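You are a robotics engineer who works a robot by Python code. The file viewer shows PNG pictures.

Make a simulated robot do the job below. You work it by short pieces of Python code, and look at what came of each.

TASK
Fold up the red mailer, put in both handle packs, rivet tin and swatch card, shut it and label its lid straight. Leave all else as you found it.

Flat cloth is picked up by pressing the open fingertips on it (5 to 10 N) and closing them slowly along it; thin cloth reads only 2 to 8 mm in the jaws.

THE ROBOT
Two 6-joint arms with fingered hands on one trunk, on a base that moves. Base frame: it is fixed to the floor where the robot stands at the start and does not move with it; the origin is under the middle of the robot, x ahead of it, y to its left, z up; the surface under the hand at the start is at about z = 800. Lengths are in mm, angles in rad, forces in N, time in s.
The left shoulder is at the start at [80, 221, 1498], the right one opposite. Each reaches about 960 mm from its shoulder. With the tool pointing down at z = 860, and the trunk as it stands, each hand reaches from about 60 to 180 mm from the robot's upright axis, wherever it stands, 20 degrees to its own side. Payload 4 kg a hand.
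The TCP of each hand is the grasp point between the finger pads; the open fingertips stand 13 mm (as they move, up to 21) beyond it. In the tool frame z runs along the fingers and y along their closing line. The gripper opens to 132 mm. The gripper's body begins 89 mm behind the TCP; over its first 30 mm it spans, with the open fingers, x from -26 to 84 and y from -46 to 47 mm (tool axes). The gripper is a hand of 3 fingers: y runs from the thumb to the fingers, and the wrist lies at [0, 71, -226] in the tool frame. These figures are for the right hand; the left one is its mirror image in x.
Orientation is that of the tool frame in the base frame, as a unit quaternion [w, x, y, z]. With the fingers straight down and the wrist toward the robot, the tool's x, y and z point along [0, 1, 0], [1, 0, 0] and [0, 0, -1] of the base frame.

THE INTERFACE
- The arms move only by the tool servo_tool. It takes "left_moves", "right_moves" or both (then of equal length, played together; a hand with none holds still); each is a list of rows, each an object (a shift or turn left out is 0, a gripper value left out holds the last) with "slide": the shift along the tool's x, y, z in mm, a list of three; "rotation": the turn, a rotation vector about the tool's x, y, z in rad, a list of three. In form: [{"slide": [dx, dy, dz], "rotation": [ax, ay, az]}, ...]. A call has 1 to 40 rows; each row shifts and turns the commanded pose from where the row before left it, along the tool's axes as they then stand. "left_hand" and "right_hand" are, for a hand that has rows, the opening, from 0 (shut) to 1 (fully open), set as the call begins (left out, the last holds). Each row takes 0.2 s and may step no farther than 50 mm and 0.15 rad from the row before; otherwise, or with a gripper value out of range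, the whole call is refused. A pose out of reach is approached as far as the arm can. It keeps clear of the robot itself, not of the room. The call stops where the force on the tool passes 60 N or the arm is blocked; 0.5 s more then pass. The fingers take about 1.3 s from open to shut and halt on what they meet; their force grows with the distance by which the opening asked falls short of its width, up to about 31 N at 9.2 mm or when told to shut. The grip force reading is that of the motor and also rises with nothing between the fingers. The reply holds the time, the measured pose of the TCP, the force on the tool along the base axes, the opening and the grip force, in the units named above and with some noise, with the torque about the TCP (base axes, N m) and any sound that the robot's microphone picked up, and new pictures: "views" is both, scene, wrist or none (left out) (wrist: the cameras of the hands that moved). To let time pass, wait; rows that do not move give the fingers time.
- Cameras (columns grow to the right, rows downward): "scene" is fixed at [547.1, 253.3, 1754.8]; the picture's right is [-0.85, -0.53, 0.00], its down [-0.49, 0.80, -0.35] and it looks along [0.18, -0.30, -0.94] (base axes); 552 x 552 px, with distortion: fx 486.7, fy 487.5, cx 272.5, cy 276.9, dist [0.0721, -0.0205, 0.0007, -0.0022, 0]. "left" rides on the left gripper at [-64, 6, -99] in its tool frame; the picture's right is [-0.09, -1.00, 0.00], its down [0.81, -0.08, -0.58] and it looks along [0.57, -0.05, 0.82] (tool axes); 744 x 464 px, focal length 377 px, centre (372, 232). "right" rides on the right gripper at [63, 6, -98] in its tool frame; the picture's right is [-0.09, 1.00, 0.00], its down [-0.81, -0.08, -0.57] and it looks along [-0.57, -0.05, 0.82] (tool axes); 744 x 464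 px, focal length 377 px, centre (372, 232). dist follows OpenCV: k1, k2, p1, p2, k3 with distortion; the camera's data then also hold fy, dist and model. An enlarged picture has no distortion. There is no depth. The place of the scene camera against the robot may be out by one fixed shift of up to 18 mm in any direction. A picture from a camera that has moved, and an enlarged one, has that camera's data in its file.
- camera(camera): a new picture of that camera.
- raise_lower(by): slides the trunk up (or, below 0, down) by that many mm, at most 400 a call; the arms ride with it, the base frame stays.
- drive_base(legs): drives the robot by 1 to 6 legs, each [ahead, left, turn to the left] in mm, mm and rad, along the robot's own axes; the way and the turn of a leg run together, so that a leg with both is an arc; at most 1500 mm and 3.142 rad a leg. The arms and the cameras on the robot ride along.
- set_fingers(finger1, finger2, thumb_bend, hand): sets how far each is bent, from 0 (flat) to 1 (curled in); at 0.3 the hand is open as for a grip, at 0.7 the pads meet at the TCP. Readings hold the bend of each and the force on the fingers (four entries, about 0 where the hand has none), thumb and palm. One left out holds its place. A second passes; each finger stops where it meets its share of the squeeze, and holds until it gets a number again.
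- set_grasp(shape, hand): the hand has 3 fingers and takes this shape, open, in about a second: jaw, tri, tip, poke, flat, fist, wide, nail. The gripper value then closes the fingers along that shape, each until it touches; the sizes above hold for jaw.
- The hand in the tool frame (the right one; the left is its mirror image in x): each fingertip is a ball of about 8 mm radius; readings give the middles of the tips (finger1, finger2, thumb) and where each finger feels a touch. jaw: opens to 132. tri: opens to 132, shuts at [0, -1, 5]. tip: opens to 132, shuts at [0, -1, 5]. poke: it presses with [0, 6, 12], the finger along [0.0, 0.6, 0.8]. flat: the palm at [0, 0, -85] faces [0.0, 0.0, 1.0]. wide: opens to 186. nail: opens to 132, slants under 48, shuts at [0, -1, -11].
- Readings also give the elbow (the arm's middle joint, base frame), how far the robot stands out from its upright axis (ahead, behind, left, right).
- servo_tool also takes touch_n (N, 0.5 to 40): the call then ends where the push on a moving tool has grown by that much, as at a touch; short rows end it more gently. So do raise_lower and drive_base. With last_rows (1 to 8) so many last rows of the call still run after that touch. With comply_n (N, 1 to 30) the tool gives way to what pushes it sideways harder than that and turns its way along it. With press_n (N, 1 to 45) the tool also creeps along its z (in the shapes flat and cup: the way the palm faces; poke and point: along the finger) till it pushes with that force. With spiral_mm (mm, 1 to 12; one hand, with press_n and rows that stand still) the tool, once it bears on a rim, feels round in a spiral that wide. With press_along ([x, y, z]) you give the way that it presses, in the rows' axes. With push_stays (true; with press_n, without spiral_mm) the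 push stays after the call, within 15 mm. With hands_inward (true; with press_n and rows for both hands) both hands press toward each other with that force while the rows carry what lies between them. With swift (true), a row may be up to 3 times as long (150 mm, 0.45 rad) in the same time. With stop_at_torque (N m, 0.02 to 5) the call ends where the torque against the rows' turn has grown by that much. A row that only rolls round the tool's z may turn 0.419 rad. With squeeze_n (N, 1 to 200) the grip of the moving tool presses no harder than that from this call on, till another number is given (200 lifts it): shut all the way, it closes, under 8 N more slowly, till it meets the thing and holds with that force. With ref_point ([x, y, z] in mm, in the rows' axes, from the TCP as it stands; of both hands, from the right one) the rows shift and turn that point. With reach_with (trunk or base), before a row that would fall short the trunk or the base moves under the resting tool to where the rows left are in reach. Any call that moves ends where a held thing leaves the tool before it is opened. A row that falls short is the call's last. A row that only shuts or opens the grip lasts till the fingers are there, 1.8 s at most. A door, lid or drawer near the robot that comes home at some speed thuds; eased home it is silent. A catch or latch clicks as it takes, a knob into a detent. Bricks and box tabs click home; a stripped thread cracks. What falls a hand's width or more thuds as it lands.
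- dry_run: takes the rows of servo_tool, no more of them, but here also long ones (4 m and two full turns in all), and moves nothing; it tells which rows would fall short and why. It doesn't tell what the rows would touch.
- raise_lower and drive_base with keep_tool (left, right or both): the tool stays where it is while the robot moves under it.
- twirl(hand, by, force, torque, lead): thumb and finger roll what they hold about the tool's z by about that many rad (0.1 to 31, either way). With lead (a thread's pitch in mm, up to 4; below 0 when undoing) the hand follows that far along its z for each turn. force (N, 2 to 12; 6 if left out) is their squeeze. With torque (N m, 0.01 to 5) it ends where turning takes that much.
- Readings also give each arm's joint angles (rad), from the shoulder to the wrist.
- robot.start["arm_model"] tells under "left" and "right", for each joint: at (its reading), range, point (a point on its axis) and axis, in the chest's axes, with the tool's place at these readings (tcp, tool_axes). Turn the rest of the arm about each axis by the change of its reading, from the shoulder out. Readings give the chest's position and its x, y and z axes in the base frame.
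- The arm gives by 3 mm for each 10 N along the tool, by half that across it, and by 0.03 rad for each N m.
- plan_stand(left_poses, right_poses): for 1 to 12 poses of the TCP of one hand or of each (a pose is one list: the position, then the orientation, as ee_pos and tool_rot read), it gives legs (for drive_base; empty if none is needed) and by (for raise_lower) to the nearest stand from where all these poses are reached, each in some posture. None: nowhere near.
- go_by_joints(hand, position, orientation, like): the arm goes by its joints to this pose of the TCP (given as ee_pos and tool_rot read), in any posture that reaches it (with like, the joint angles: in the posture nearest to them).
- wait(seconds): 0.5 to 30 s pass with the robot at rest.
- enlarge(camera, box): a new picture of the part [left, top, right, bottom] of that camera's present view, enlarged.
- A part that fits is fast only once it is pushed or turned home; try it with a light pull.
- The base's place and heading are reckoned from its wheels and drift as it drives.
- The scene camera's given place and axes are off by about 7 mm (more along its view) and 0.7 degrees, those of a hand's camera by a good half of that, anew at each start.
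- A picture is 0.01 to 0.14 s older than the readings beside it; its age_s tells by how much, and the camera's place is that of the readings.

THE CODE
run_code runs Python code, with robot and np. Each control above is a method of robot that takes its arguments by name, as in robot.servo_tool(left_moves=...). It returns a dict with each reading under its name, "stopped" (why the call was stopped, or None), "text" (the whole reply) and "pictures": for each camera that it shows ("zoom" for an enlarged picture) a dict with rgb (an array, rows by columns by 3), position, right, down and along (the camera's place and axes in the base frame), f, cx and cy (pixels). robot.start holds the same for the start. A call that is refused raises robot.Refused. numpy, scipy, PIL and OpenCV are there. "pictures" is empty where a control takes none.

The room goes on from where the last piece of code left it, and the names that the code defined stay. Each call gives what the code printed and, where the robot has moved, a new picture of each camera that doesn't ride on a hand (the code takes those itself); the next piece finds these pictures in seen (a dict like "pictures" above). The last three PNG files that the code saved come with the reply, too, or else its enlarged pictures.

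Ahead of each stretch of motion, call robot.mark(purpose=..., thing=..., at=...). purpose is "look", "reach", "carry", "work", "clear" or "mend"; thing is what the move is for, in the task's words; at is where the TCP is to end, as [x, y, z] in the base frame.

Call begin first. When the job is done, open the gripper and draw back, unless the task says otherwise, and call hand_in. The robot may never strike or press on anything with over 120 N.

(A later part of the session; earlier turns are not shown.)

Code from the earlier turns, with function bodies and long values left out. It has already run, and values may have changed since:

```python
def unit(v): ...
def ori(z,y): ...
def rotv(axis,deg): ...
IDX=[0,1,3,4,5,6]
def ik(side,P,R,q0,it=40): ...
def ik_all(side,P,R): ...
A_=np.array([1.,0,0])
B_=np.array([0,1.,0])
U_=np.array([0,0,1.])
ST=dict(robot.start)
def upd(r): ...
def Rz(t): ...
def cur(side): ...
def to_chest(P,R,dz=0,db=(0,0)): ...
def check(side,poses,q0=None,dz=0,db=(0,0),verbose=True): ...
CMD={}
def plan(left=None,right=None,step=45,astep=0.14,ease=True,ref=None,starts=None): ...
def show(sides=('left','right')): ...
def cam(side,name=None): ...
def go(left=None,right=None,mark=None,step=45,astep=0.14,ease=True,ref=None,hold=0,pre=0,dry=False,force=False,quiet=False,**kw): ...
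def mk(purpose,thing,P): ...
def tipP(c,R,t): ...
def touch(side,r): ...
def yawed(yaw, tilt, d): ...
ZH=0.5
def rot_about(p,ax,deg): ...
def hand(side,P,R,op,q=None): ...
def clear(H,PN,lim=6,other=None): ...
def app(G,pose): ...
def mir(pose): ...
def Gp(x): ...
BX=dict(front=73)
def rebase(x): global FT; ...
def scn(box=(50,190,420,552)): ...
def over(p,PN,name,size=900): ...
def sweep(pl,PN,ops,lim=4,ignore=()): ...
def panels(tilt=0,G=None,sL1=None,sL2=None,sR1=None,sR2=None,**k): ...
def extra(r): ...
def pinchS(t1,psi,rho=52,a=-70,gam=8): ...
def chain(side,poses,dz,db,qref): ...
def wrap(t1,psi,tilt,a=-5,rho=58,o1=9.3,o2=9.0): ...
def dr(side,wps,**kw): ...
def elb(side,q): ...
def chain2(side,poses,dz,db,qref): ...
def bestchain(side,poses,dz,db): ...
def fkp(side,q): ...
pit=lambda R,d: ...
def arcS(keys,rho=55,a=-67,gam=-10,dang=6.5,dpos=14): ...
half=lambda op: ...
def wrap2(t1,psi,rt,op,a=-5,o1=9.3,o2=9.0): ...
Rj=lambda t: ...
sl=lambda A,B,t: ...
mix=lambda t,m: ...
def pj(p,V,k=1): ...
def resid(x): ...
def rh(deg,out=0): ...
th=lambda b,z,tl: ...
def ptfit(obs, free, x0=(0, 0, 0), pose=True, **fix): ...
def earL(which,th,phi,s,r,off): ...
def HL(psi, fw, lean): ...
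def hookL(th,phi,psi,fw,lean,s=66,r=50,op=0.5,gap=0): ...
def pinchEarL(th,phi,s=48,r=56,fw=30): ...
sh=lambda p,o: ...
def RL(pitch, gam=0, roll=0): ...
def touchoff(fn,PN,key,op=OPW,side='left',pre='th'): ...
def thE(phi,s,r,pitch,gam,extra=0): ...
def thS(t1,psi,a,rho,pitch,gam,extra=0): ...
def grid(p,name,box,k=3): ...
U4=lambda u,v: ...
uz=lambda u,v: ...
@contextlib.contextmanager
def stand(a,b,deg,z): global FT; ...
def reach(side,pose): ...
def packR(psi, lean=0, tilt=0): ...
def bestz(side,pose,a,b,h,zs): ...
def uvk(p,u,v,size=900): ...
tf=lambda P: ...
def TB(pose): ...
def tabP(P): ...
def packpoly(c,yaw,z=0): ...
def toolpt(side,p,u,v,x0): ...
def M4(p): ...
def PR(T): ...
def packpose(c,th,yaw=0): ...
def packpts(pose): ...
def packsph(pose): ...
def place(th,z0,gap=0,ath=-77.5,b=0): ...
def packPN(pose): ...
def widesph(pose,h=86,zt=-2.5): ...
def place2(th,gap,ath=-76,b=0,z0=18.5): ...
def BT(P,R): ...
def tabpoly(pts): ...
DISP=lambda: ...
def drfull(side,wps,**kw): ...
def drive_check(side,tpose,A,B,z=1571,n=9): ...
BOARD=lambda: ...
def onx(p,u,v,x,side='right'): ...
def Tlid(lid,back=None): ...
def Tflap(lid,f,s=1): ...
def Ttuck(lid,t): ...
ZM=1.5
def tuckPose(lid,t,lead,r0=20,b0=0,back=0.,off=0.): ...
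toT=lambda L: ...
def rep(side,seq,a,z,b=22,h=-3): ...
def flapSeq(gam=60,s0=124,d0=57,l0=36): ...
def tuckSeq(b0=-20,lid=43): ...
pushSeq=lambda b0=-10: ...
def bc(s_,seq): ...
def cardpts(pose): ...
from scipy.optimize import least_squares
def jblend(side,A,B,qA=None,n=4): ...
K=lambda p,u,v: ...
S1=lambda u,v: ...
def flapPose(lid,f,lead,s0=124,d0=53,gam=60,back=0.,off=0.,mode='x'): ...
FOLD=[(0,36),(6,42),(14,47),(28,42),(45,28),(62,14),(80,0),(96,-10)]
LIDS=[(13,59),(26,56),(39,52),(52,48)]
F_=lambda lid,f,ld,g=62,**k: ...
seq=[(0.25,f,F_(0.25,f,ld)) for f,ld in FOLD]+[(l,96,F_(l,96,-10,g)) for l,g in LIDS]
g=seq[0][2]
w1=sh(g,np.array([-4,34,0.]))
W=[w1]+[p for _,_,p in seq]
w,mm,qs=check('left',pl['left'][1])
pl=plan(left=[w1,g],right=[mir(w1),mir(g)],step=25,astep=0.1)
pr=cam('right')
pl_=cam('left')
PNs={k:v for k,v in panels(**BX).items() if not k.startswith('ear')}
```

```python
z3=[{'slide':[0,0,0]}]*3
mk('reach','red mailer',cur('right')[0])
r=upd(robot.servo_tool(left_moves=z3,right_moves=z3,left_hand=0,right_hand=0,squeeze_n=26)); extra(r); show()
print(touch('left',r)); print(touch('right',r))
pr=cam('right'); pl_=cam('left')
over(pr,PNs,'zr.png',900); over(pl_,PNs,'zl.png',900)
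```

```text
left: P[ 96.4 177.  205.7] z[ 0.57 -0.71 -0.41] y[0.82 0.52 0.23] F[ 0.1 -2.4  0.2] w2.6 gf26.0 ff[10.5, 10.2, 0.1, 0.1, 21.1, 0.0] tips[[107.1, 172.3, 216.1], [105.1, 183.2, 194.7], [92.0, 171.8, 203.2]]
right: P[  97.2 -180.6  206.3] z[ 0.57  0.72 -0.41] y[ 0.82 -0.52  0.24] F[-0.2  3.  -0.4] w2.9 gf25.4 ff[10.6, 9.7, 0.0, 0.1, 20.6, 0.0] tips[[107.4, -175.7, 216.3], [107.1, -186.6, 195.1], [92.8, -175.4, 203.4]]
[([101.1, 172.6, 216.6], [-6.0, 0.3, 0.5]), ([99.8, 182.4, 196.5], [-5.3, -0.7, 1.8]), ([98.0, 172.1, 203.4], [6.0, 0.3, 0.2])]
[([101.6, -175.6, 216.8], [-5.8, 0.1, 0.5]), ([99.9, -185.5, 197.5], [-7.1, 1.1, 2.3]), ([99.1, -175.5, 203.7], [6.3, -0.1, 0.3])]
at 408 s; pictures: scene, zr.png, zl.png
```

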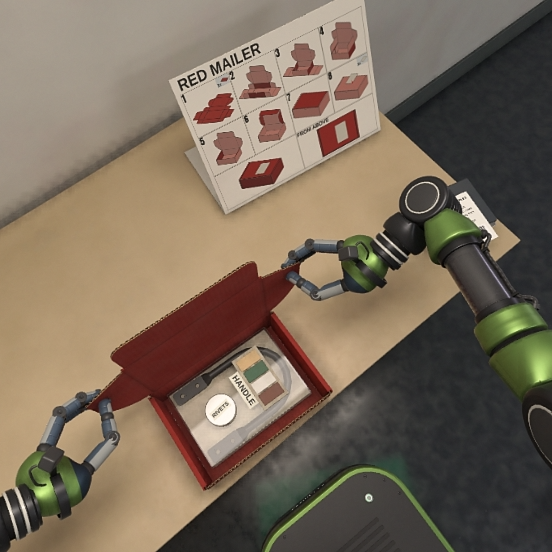

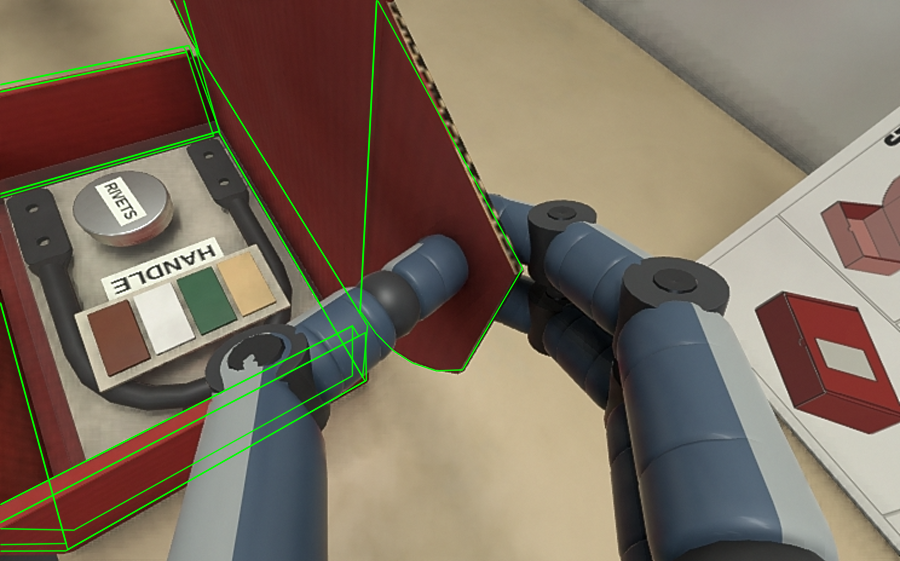

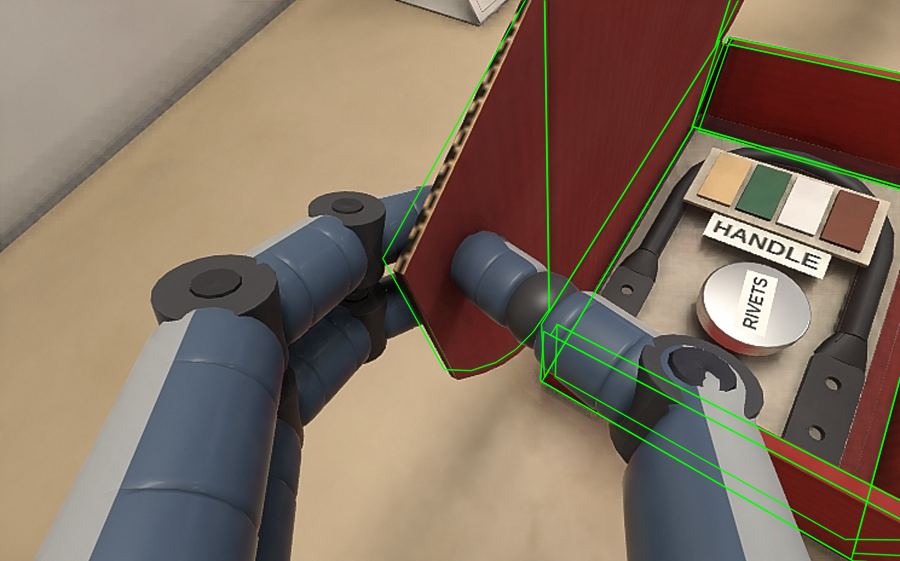

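```python
dL0,dR0=52,54.5
FL=[flapPose(0.25,f,ld,d0=dL0,gam=62) for f,ld in FOLD[1:]]; FR=[mir(flapPose(0.25,f,ld,d0=dR0,gam=62)) for f,ld in FOLD[1:]]
r=go(left=FL,right=FR,step=9,astep=0.07,touch_n=20,mark=('work','red mailer'))
print(touch('left',r)); print(touch('right',r))
pr=cam('right'); pl_=cam('left'); PNs={k:v for k,v in panels(**{**BX,'fL':96,'fR':96}).items() if not k.startswith('ear')}
over(pr,PNs,'zr.png',900); over(pl_,PNs,'zl.png',900); ps_=scn((60,230,360,530)); over(ps_,PNs,'o.png',1000)
```

```text
left err [-1.2  0.3  0.8] [ 0.2  0.2 -0. ]
  right err [ 1.4 -2.  -0.1] [ 0.2  0.1 -0.1]
left: P[ 43.2 117.8 211. ] z[ 0.86 -0.08 -0.51] y[ 0.05  1.   -0.08] F[-1.2  2.7  1.1] w3.0 gf26.0 ff[12.1, 13.9, 0.0, 0.0, 23.0, 0.0] tips[[52.6, 123.9, 219.4], [40.4, 123.3, 198.6], [46.1, 109.6, 210.3]]
right: P[  43.3 -119.2  210.2] z[ 0.86  0.08 -0.51] y[ 0.04 -1.   -0.09] F[ 1.1 -3.3 -1.4] w2.0 gf25.8 ff[12.3, 12.6, 0.0, 0.0, 21.4, 0.0] tips[[53.9, -125.2, 218.2], [41.1, -124.1, 197.9], [45.3, -111.7, 209.6]]
[([52.6, 119.8, 218.4], [-0.0, -4.1, -0.9]), ([40.8, 118.0, 198.9], [0.4, -5.3, 0.3]), ([44.8, 115.2, 210.7], [-1.2, 5.6, 0.4])]
[([52.3, -120.5, 217.0], [-1.6, 4.8, -1.2]), ([41.3, -120.1, 197.1], [0.2, 4.0, -0.8]), ([45.0, -117.7, 208.7], [-0.3, -6.1, -0.9])]
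at 413 s; pictures: scene, zr.png, zl.png, o.png
```

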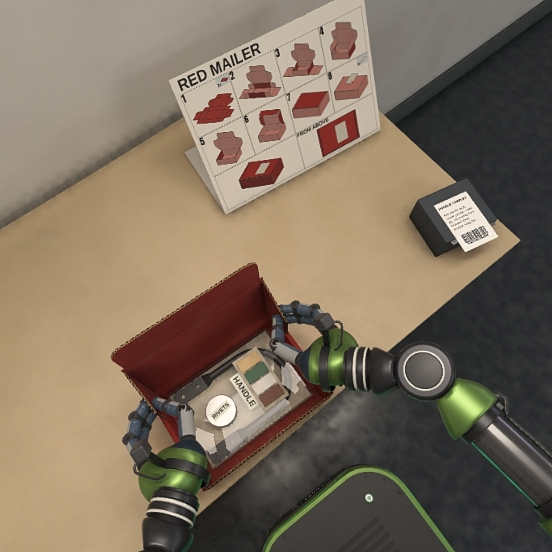

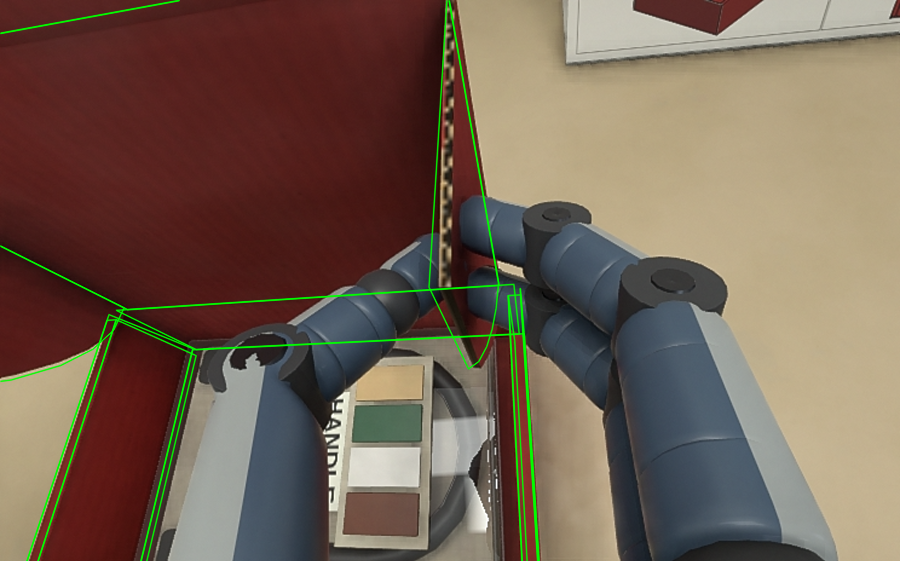

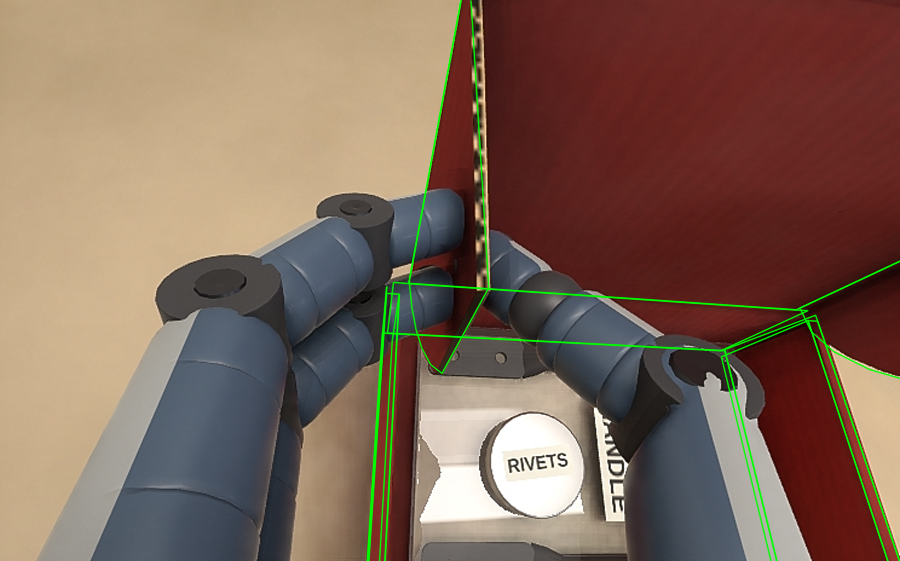

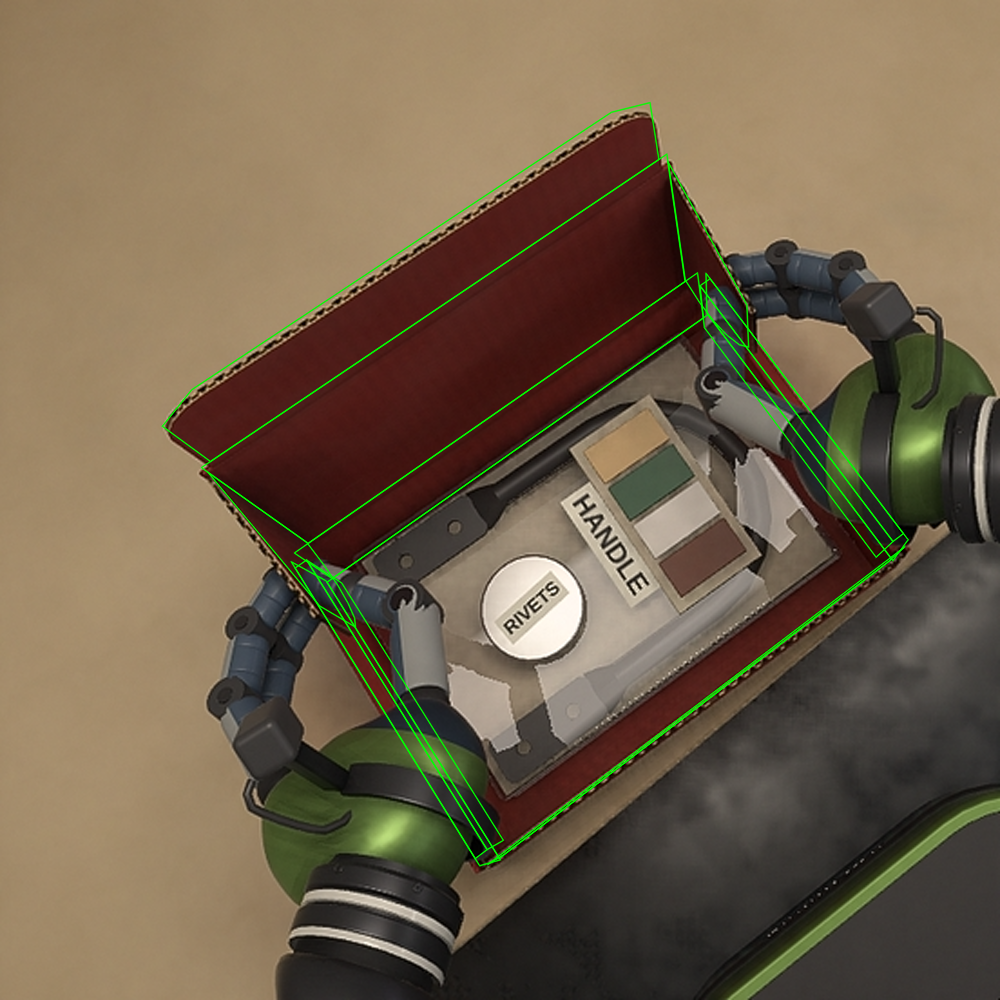

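```python
LIDS2=[(7,62),(14,61),(26,58),(39,54),(52,49)]
FL=[flapPose(l,96,-10,d0=dL0,gam=g_) for l,g_ in LIDS2]; FR=[mir(flapPose(l,96,-10,d0=dR0,gam=g_)) for l,g_ in LIDS2]
print(drfull('left',FL),drfull('right',FR))
r=go(left=FL,right=FR,step=10,astep=0.07,touch_n=15,squeeze_n=13,mark=('work','red mailer'))
print(touch('left',r)); print(touch('right',r))
pr=cam('right'); pl_=cam('left'); PNs={k:v for k,v in panels(**{**BX,'fL':96,'fR':96,'lid':52}).items() if not k.startswith('ear')}
over(pr,PNs,'zr.png',900); over(pl_,PNs,'zl.png',900); ps_=scn((90,260,360,530)); over(ps_,PNs,'o.png',1000)
```

```text
('OK', 0.0, 0.51, 'elb', 222, 'q2min', np.float64(-0.32)) ('OK', 0.0, 0.4, 'elb', 227, 'q2min', np.float64(-0.33))
  left err [-1.5  1.9 -1.5] [-0.1 -0.2 -0.2]
  right err [-0.6 -1.3  0.6] [ 0.4 -0.4 -0.3]
left: P[-39.6 119.5 121.5] z[ 0.98 -0.1   0.15] y[ 0.11  0.99 -0.06] F[ 0.7  2.  -0.9] w2.9 gf13.5 ff[6.4, 6.0, 0.0, 0.1, 10.6, 0.0] tips[[-36.2, 126.7, 133.9], [-31.6, 126.4, 110.5], [-37.1, 111.2, 123.0]]
right: P[ -40.3 -118.5  121.7] z[0.98 0.09 0.15] y[ 0.1  -0.99 -0.06] F[-1.1 -2.2  5.2] w1.4 gf12.7 ff[6.1, 6.0, 0.1, 0.0, 10.4, 0.1] tips[[-36.4, -125.8, 134.0], [-32.6, -125.3, 110.2], [-38.4, -111.0, 122.7]]
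[([-37.4, 121.6, 133.1], [-1.2, -5.2, -0.8]), ([-33.6, 120.0, 110.3], [-2.0, -6.4, -0.2]), ([-37.4, 118.3, 121.6], [-0.3, 7.1, -1.4])]
[([-36.6, -120.4, 132.9], [-0.2, 5.4, -1.1]), ([-32.2, -118.7, 110.5], [0.4, 6.7, 0.4]), ([-38.5, -116.9, 122.4], [-0.1, -5.9, -0.3])]
at 419 s; pictures: scene, zr.png, zl.png, o.png
```

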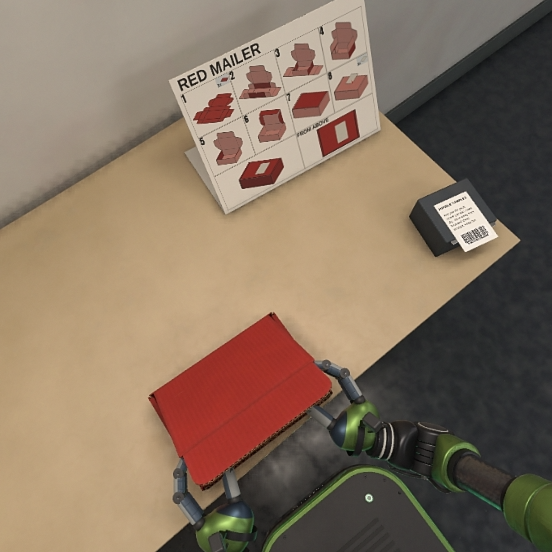

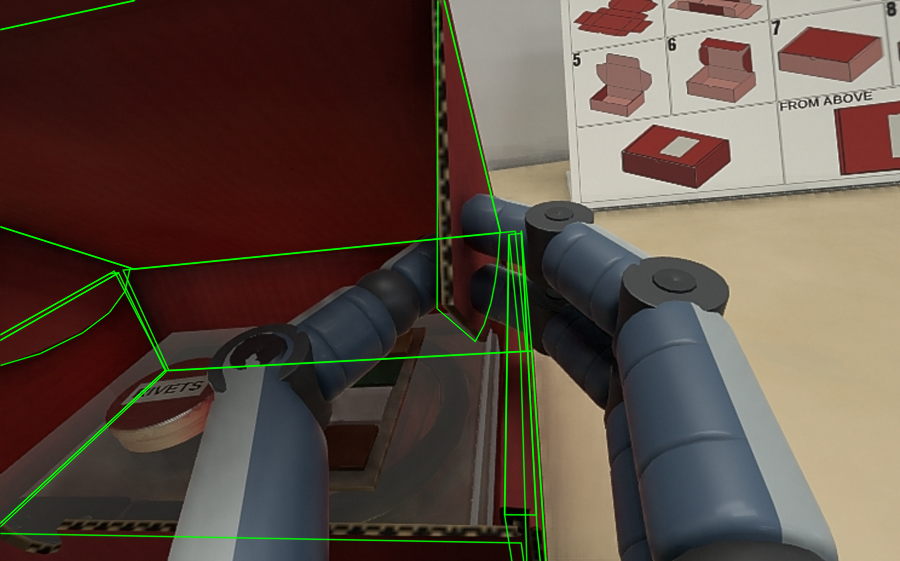

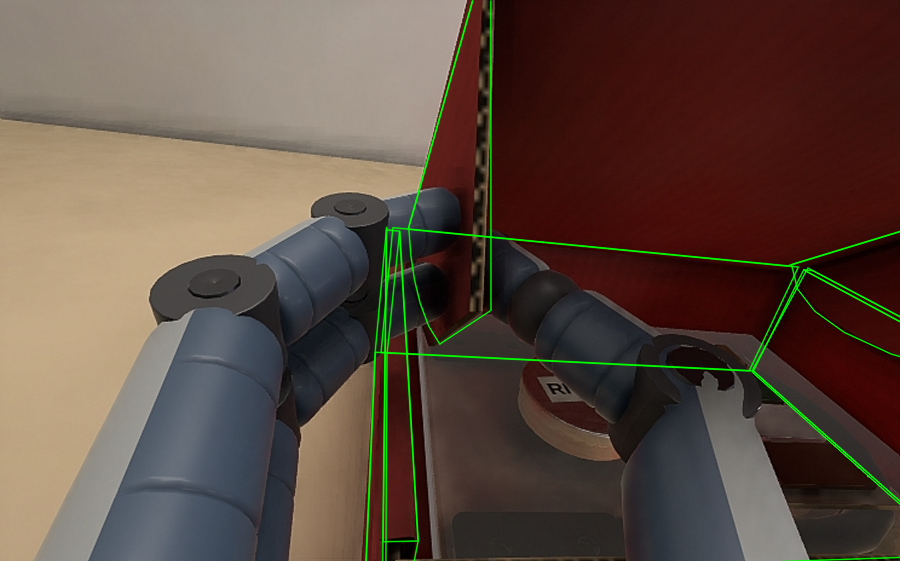

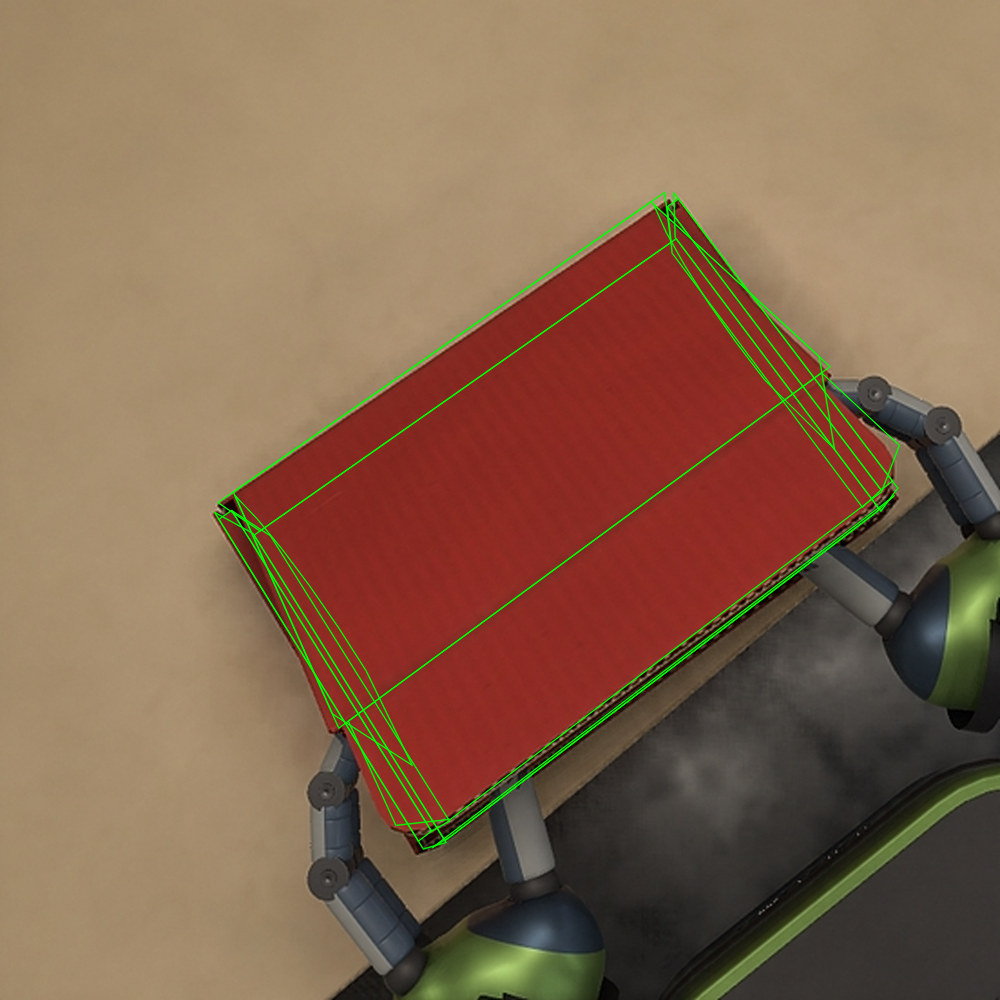

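```python
BX.update(back=88.5,lid=50.5,fL=89,fR=89)
CMD.clear(); PL,RLc=cur('left'); PRr,RRc=cur('right')
l1=(PL+np.array([-48,9,2.]),RLc); r1=(PRr+np.array([-48,-9,2.]),RRc)
lEnd=(np.array([85,235,130.]),HL(90,32,22)); rEnd=(np.array([-165,-25,255.]),yawed(0,80,A_))
l2=(np.array([-85,200,140.]),sl(RLc,lEnd[1],0.25)); l3=(np.array([0,245,145.]),sl(RLc,lEnd[1],0.62))
r2=(np.array([-140,-105,165.]),sl(RRc,rEnd[1],0.4))
Lw=[l1,l2,l3,lEnd]; Rw=[r1,r2,rEnd]
print(drfull('left',Lw),drfull('right',Rw))
pl=plan(left=Lw,right=Rw); print(len(pl['left'][1]))
for l in (51,40,27): print(l,sweep(pl,panels(**{**BX,'lid':l}),{'left':0.22,'right':0.22},lim=10))
print(np.array(check('right',pl['right'][1])[2])[:,IDX].round(1))
print([p[0].round(0).tolist() for p in pl['left'][1]]);print([p[0].round(0).tolist() for p in pl['right'][1]])
```

```text
('OK', 0.1, 0.52, 'elb', 170, 'q2min', np.float64(-0.33)) ('right hand would fall short: row 7, 8, 9, 10, 11, 12, 13 (row 7: joint 4 at its end (1 is at the shoulder); sh', 595.4, 0.0, 'elb', 227, 'q2min', np.float64(-0.69))
14
51 {'l:f1T-flapL': (9.6, 1), 'l:f2T-flapL': (7.6, 1)}
40 {}
27 {}
 right: n=14 ik err 595.4 margin 0.00 jump 1.76 q_end [-1.36 -0.45  0.    1.96  2.45  1.39 -1.69]
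[[-0.1 -0.1  0.6  2.5 -1.3 -1.3]
 [-0.1 -0.2  0.8  2.4 -1.2 -1.3]
 [-0.1 -0.3  1.   2.4 -1.1 -1.3]
 [-0.2 -0.4  1.2  2.4 -0.9 -1.3]
 [-0.3 -0.5  1.3  2.4 -0.6 -1.4]
 [-0.5 -0.6  1.5  2.6 -0.4 -1.6]
 [-0.9 -0.6  1.4  2.9 -0.4 -2.6]
 [-0.9 -0.6  1.5  2.9 -0.2 -3. ]
 [-1.1 -0.7  1.5  2.9 -0.2 -3. ]
 [-1.2 -0.6  1.8  2.3  0.7 -1.2]
 [-1.3 -0.6  1.9  2.4  0.9 -1.4]
 [-1.3 -0.5  1.9  2.4  1.1 -1.5]
 [-1.3 -0.5  2.   2.4  1.3 -1.6]
 [-1.4 -0.4  2.   2.5  1.4 -1.7]]
[[-58.0, 120.0, 122.0], [-88.0, 129.0, 124.0], [-87.0, 150.0, 129.0], [-86.0, 181.0, 136.0], [-84.0, 203.0, 140.0], [-73.0, 218.0, 142.0], [-51.0, 231.0, 144.0], [-25.0, 241.0, 145.0], [-2.0, 245.0, 145.0], [18.0, 245.0, 144.0], [38.0, 244.0, 142.0], [57.0, 242.0, 138.0], [76.0, 238.0, 133.0], [85.0, 235.0, 130.0]]
[[-64.0, -124.0, 122.0], [-97.0, -127.0, 125.0], [-112.0, -124.0, 132.0], [-124.0, -120.0, 141.0], [-132.0, -114.0, 151.0], [-138.0, -107.0, 162.0], [-144.0, -100.0, 172.0], [-149.0, -92.0, 183.0], [-154.0, -82.0, 195.0], [-158.0, -71.0, 207.0], [-161.0, -59.0, 220.0], [-164.0, -46.0, 234.0], [-165.0, -32.0, 248.0], [-165.0, -25.0, 255.0]]
at 419 s; pictures: scene
```

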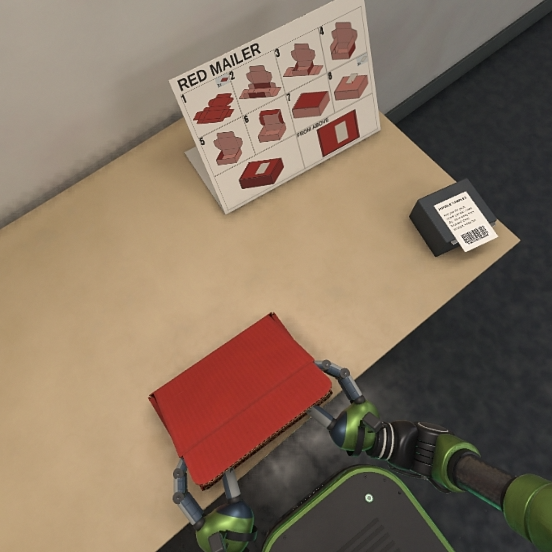

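```python
def jblend(side,A,B,qA=None,n=4,neg=True):
    qA=np.array(ST[side+'_joint angles']) if qA is None else qA
    qA,e=ik(side,*to_chest(np.array(A[0],float),A[1]),qA)
    sols=[q for q in ik_all(side,*to_chest(np.array(B[0],float),B[1])) if (q[5]<0)==neg]
    qB=min(sols,key=lambda q:np.abs(q-qA).sum())
    return [fkp(side,qA+(qB-qA)*t) for t in np.linspace(0,1,n+1)[1:-1]]+[B],qB
rEnd=(np.array([-150,-45,262.]),rotv(U_,8)@yawed(0,78,A_))
jr,qB=jblend('right',r1,rEnd,n=5); print(qB.round(2))
for p in jr: print(p[0].round(0),p[1][:,2].round(2),p[1][:,1].round(2))
Rw=[r1]+jr; print(drfull('right',Rw))
pl=plan(left=Lw,right=Rw); print(len(pl['left'][1]))
for l in (51,40,27): print(l,sweep(pl,panels(**{**BX,'lid':l}),{'left':0.22,'right':0.22},lim=10))
```

```text
[-1.17 -0.57  0.    2.07 -0.6  -1.2   1.18]
[-181.   29.  104.] [ 0.68  0.73 -0.08] [ 0.73 -0.68 -0.04]
[-289.   58.   50.] [ 0.25  0.83 -0.5 ] [ 0.97 -0.24  0.08]
[-300.    2.   22.] [ 0.25  0.51 -0.82] [0.95 0.06 0.32]
[-220.  -43.   89.] [ 0.65  0.23 -0.72] [0.71 0.17 0.69]
[-150.  -45.  262.] [ 0.97  0.14 -0.21] [0.21 0.03 0.98]
('OK', 0.2, 0.41, 'elb', 219, 'q2min', np.float64(-0.57))
26
51 {'l:f1T-flapL': (9.1, 1), 'l:f2T-flapL': (7.1, 1)}
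40 {'l:f1T-flapL': (8.8, 1)}
27 {}
at 419 s; pictures: scene
```

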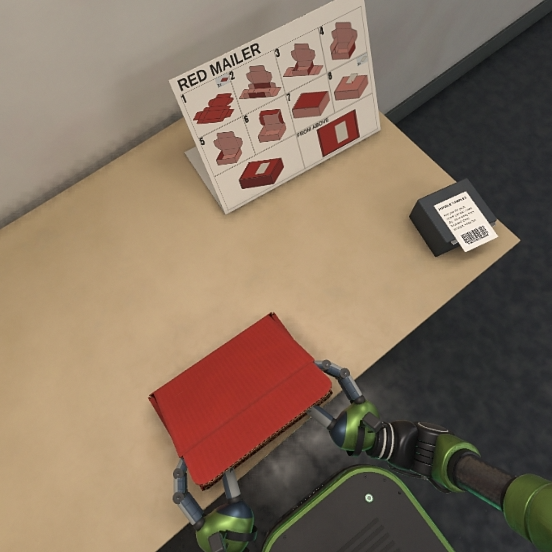

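```python
def RH(yaw,pitch,roll):  # right hand: z = +a yawed left, pitched down; roll 0: y up, 90: y to the right
    R=ori(A_,U_); return Rz(np.radians(yaw))@rotv(B_,pitch)@rotv(A_,roll)@R
print(RH(5,-9,93).round(2),RRc.round(2))
rEnd=(np.array([-148,-32,262.]),RH(8,12,0))
best=[]
for y2,p2,y3,p3 in [(a,b,c,d) for a in(10,22) for b in(5,18) for c in(12,25) for d in(15,28)]:
    Rw=[r1,(np.array([-108,-128,160.]),RH(y2,p2,75)),(np.array([-128,-95,222.]),RH(y3,p3,35)),rEnd]
    pl=plan(right=Rw); w,mm,qs=check('right',pl['right'][1],verbose=False); qs=np.array(qs)
    if w<2: best.append((len(qs),round(np.abs(np.diff(qs,axis=0)).max(),2),round(qs[:,5].max(),2),round(qs[:,1].min(),2),(y2,p2,y3,p3)))
for b in sorted(best): print(b)
```

```text
[[-0.15  0.1   0.98]
 [-0.07 -0.99  0.09]
 [ 0.99 -0.05  0.16]] [[-0.15  0.1   0.98]
 [-0.08 -0.99  0.09]
 [ 0.99 -0.06  0.15]]
(15, np.float64(0.39), np.float64(-0.54), np.float64(-0.68), (10, 5, 12, 15))
(15, np.float64(0.48), np.float64(-0.57), np.float64(-0.68), (22, 5, 12, 15))
(16, np.float64(0.28), np.float64(-0.77), np.float64(-0.65), (10, 5, 12, 28))
(16, np.float64(0.32), np.float64(-0.9), np.float64(-0.64), (22, 5, 12, 28))
(16, np.float64(0.34), np.float64(-0.94), np.float64(-0.65), (22, 5, 25, 28))
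(16, np.float64(0.34), np.float64(-0.92), np.float64(-0.65), (10, 5, 25, 28))
(16, np.float64(0.39), np.float64(-0.57), np.float64(-0.68), (10, 18, 12, 15))
(16, np.float64(0.41), np.float64(-0.58), np.float64(-0.68), (22, 18, 12, 15))
(16, np.float64(0.51), np.float64(-0.73), np.float64(-0.68), (10, 5, 25, 15))
(16, np.float64(0.51), np.float64(-0.73), np.float64(-0.68), (22, 5, 25, 15))
(17, np.float64(0.27), np.float64(-0.82), np.float64(-0.64), (10, 18, 12, 28))
(17, np.float64(0.28), np.float64(-0.92), np.float64(-0.64), (22, 18, 12, 28))
(17, np.float64(0.34), np.float64(-0.94), np.float64(-0.65), (22, 18, 25, 28))
(17, np.float64(0.34), np.float64(-0.85), np.float64(-0.65), (10, 18, 25, 28))
(17, np.float64(0.51), np.float64(-0.73), np.float64(-0.68), (22, 18, 25, 15))
(17, np.float64(0.52), np.float64(-0.73), np.float64(-0.68), (10, 18, 25, 15))
at 419 s; pictures: none, as the robot has not moved
```

```python
Rw=[r1,(np.array([-108,-128,160.]),RH(12,5,75)),(np.array([-130,-95,220.]),RH(12,27,35)),rEnd]
d1=drfull('right',Rw); print(d1)
pl=plan(left=Lw,right=Rw); cs=[sweep(pl,panels(**{**BX,'lid':l}),{'left':0.22,'right':0.22},lim=6) for l in (51,40,27)]; print(cs)
assert d1[0]=='OK' and not any(cs)
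r=go(left=Lw,right=Rw,left_hand=0.22,right_hand=0.22,pre=1,mark=('reach','red mailer','right'))
pr=cam('right'); pl_=cam('left'); PNs={k:v for k,v in panels(**BX).items() if not k.startswith('ear')}
over(pr,PNs,'zr.png',900); over(pl_,PNs,'zl.png',900); ps_=scn((90,260,360,530)); over(ps_,PNs,'o.png',1000)
```

```text
('OK', 0.2, 0.41, 'elb', 216, 'q2min', np.float64(-0.66))
[{}, {}, {}]
  left err [ 0.2 -2.1  0.1] [0.3 0.3 0.1]
  right err [ 0.5  2.1 -0.6] [-0.2  0.   0.3]
left: P[ 85.2 232.9 130.1] z[ 0.53 -0.31 -0.79] y[-0.    0.93 -0.37] F[0.1 0.1 0.8] w28.7 gf0.1 ff[0.0, 0.0, 0.0, 0.1, 0.0, 0.1] tips[[97.3, 253.7, 124.0], [77.9, 249.5, 112.2], [86.8, 209.2, 136.4]]
right: P[-147.5  -29.9  261.4] z[ 0.97  0.14 -0.21] y[0.21 0.03 0.98] F[-0.1  0.3  0.8] w29.9 gf0.0 ff[0.1, 0.1, 0.0, 0.0, 0.0, 0.1] tips[[-140.2, -17.0, 281.7], [-136.4, -40.0, 282.7], [-148.5, -30.5, 236.9]]
at 425 s; pictures: scene, zr.png, zl.png, o.png
```

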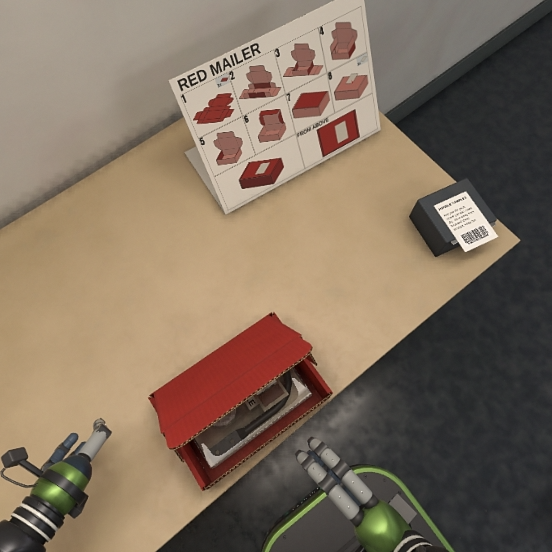

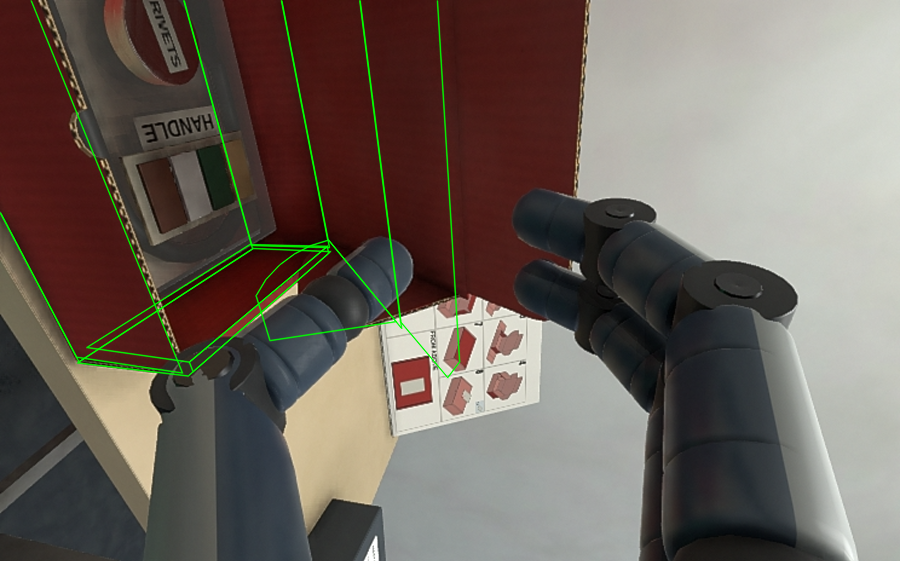

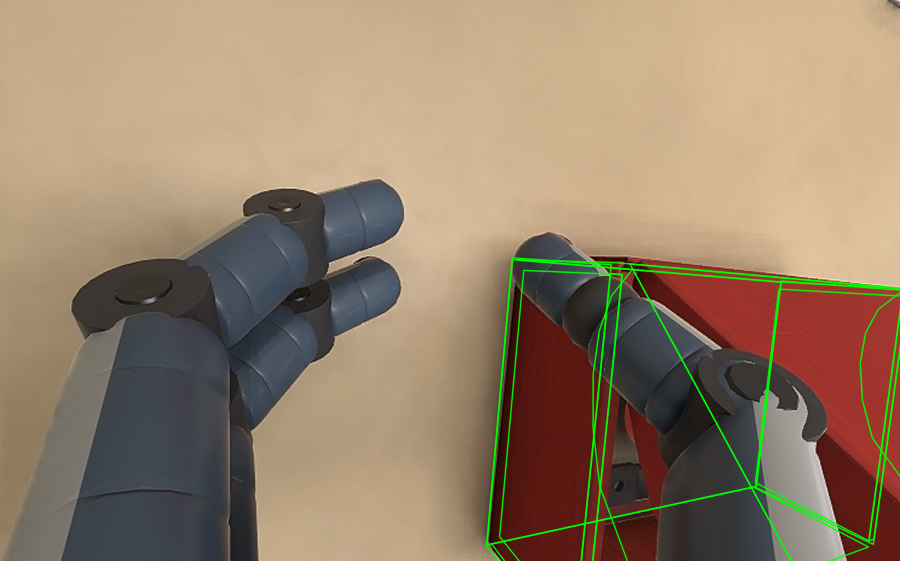

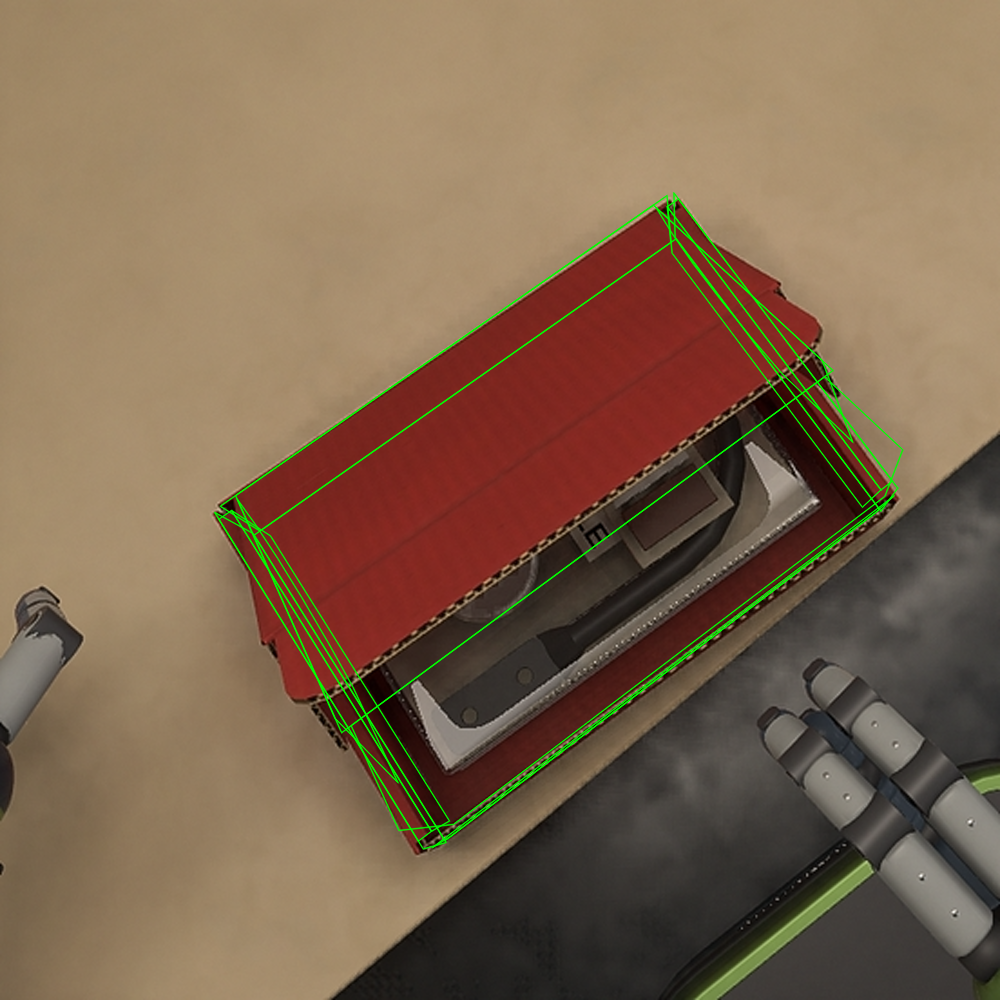

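```python
def lidpt(lid,tuck,s,b,n=ZM,back=None,G=None):
    T=Tlid(lid,back)
    if s>178: T=T@rot_about((349,0,ZH),-B_,tuck)
    p=(T@np.array([171+s,b,n,1.]))[:3]
    return p if G is None else (G@np.r_[p,1])[:3]
obs=[((178,123,0),uvk(ps_,261,642,1000)),((178,-123,0),uvk(ps_,780,284,1000)),((0,131.5,0),uvk(ps_,218,506,1000)),((0,-131.5,0),uvk(ps_,668,199,1000))]
def res(x):
    o=[]
    for (s,b,n),(p,u,v) in obs: o+=list(pj(p,[lidpt(x[0],x[1],s,b,n,x[2])])[0]-[u,v])
    # tuck edge lines: scene and right camera
    for p,size,uvs,n in ((ps_,1000,((330,692),(560,547),(790,368)),1.5),(pr,900,((587,20),(580,150)),1.5)):
        e=pj(p,[lidpt(x[0],x[1],253,b,n,x[2]) for b in(-90,90)]); d=unit(np.r_[e[1]-e[0],0])[:2]
        for u,v in uvs:
            q=np.array(uvk(p,u,v,size)[1:])-e[0]; o.append(q[0]*d[1]-q[1]*d[0])
    return o
s=least_squares(res,[30,0,88]); print(s.x.round(1),s.fun.round(1))
BX.update(lid=round(s.x[0],1),tuck=round(s.x[1],1),back=round(s.x[2],1),fL=86,fR=86)
PNs={k:v for k,v in panels(**BX).items() if not k.startswith('ear')}
over(pr,PNs,'zr.png',900); over(pl_,PNs,'zl.png',900); over(ps_,PNs,'o.png',1000)
```

```text
[33.3  0.1 88.9] [ 5.4  0.1  0.1 -4.2  1.   0.  -0.7 -2.1 -5.7  4.7  0.   1.5 -0.1]
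at 425 s; pictures: zr.png, zl.png, o.png
```

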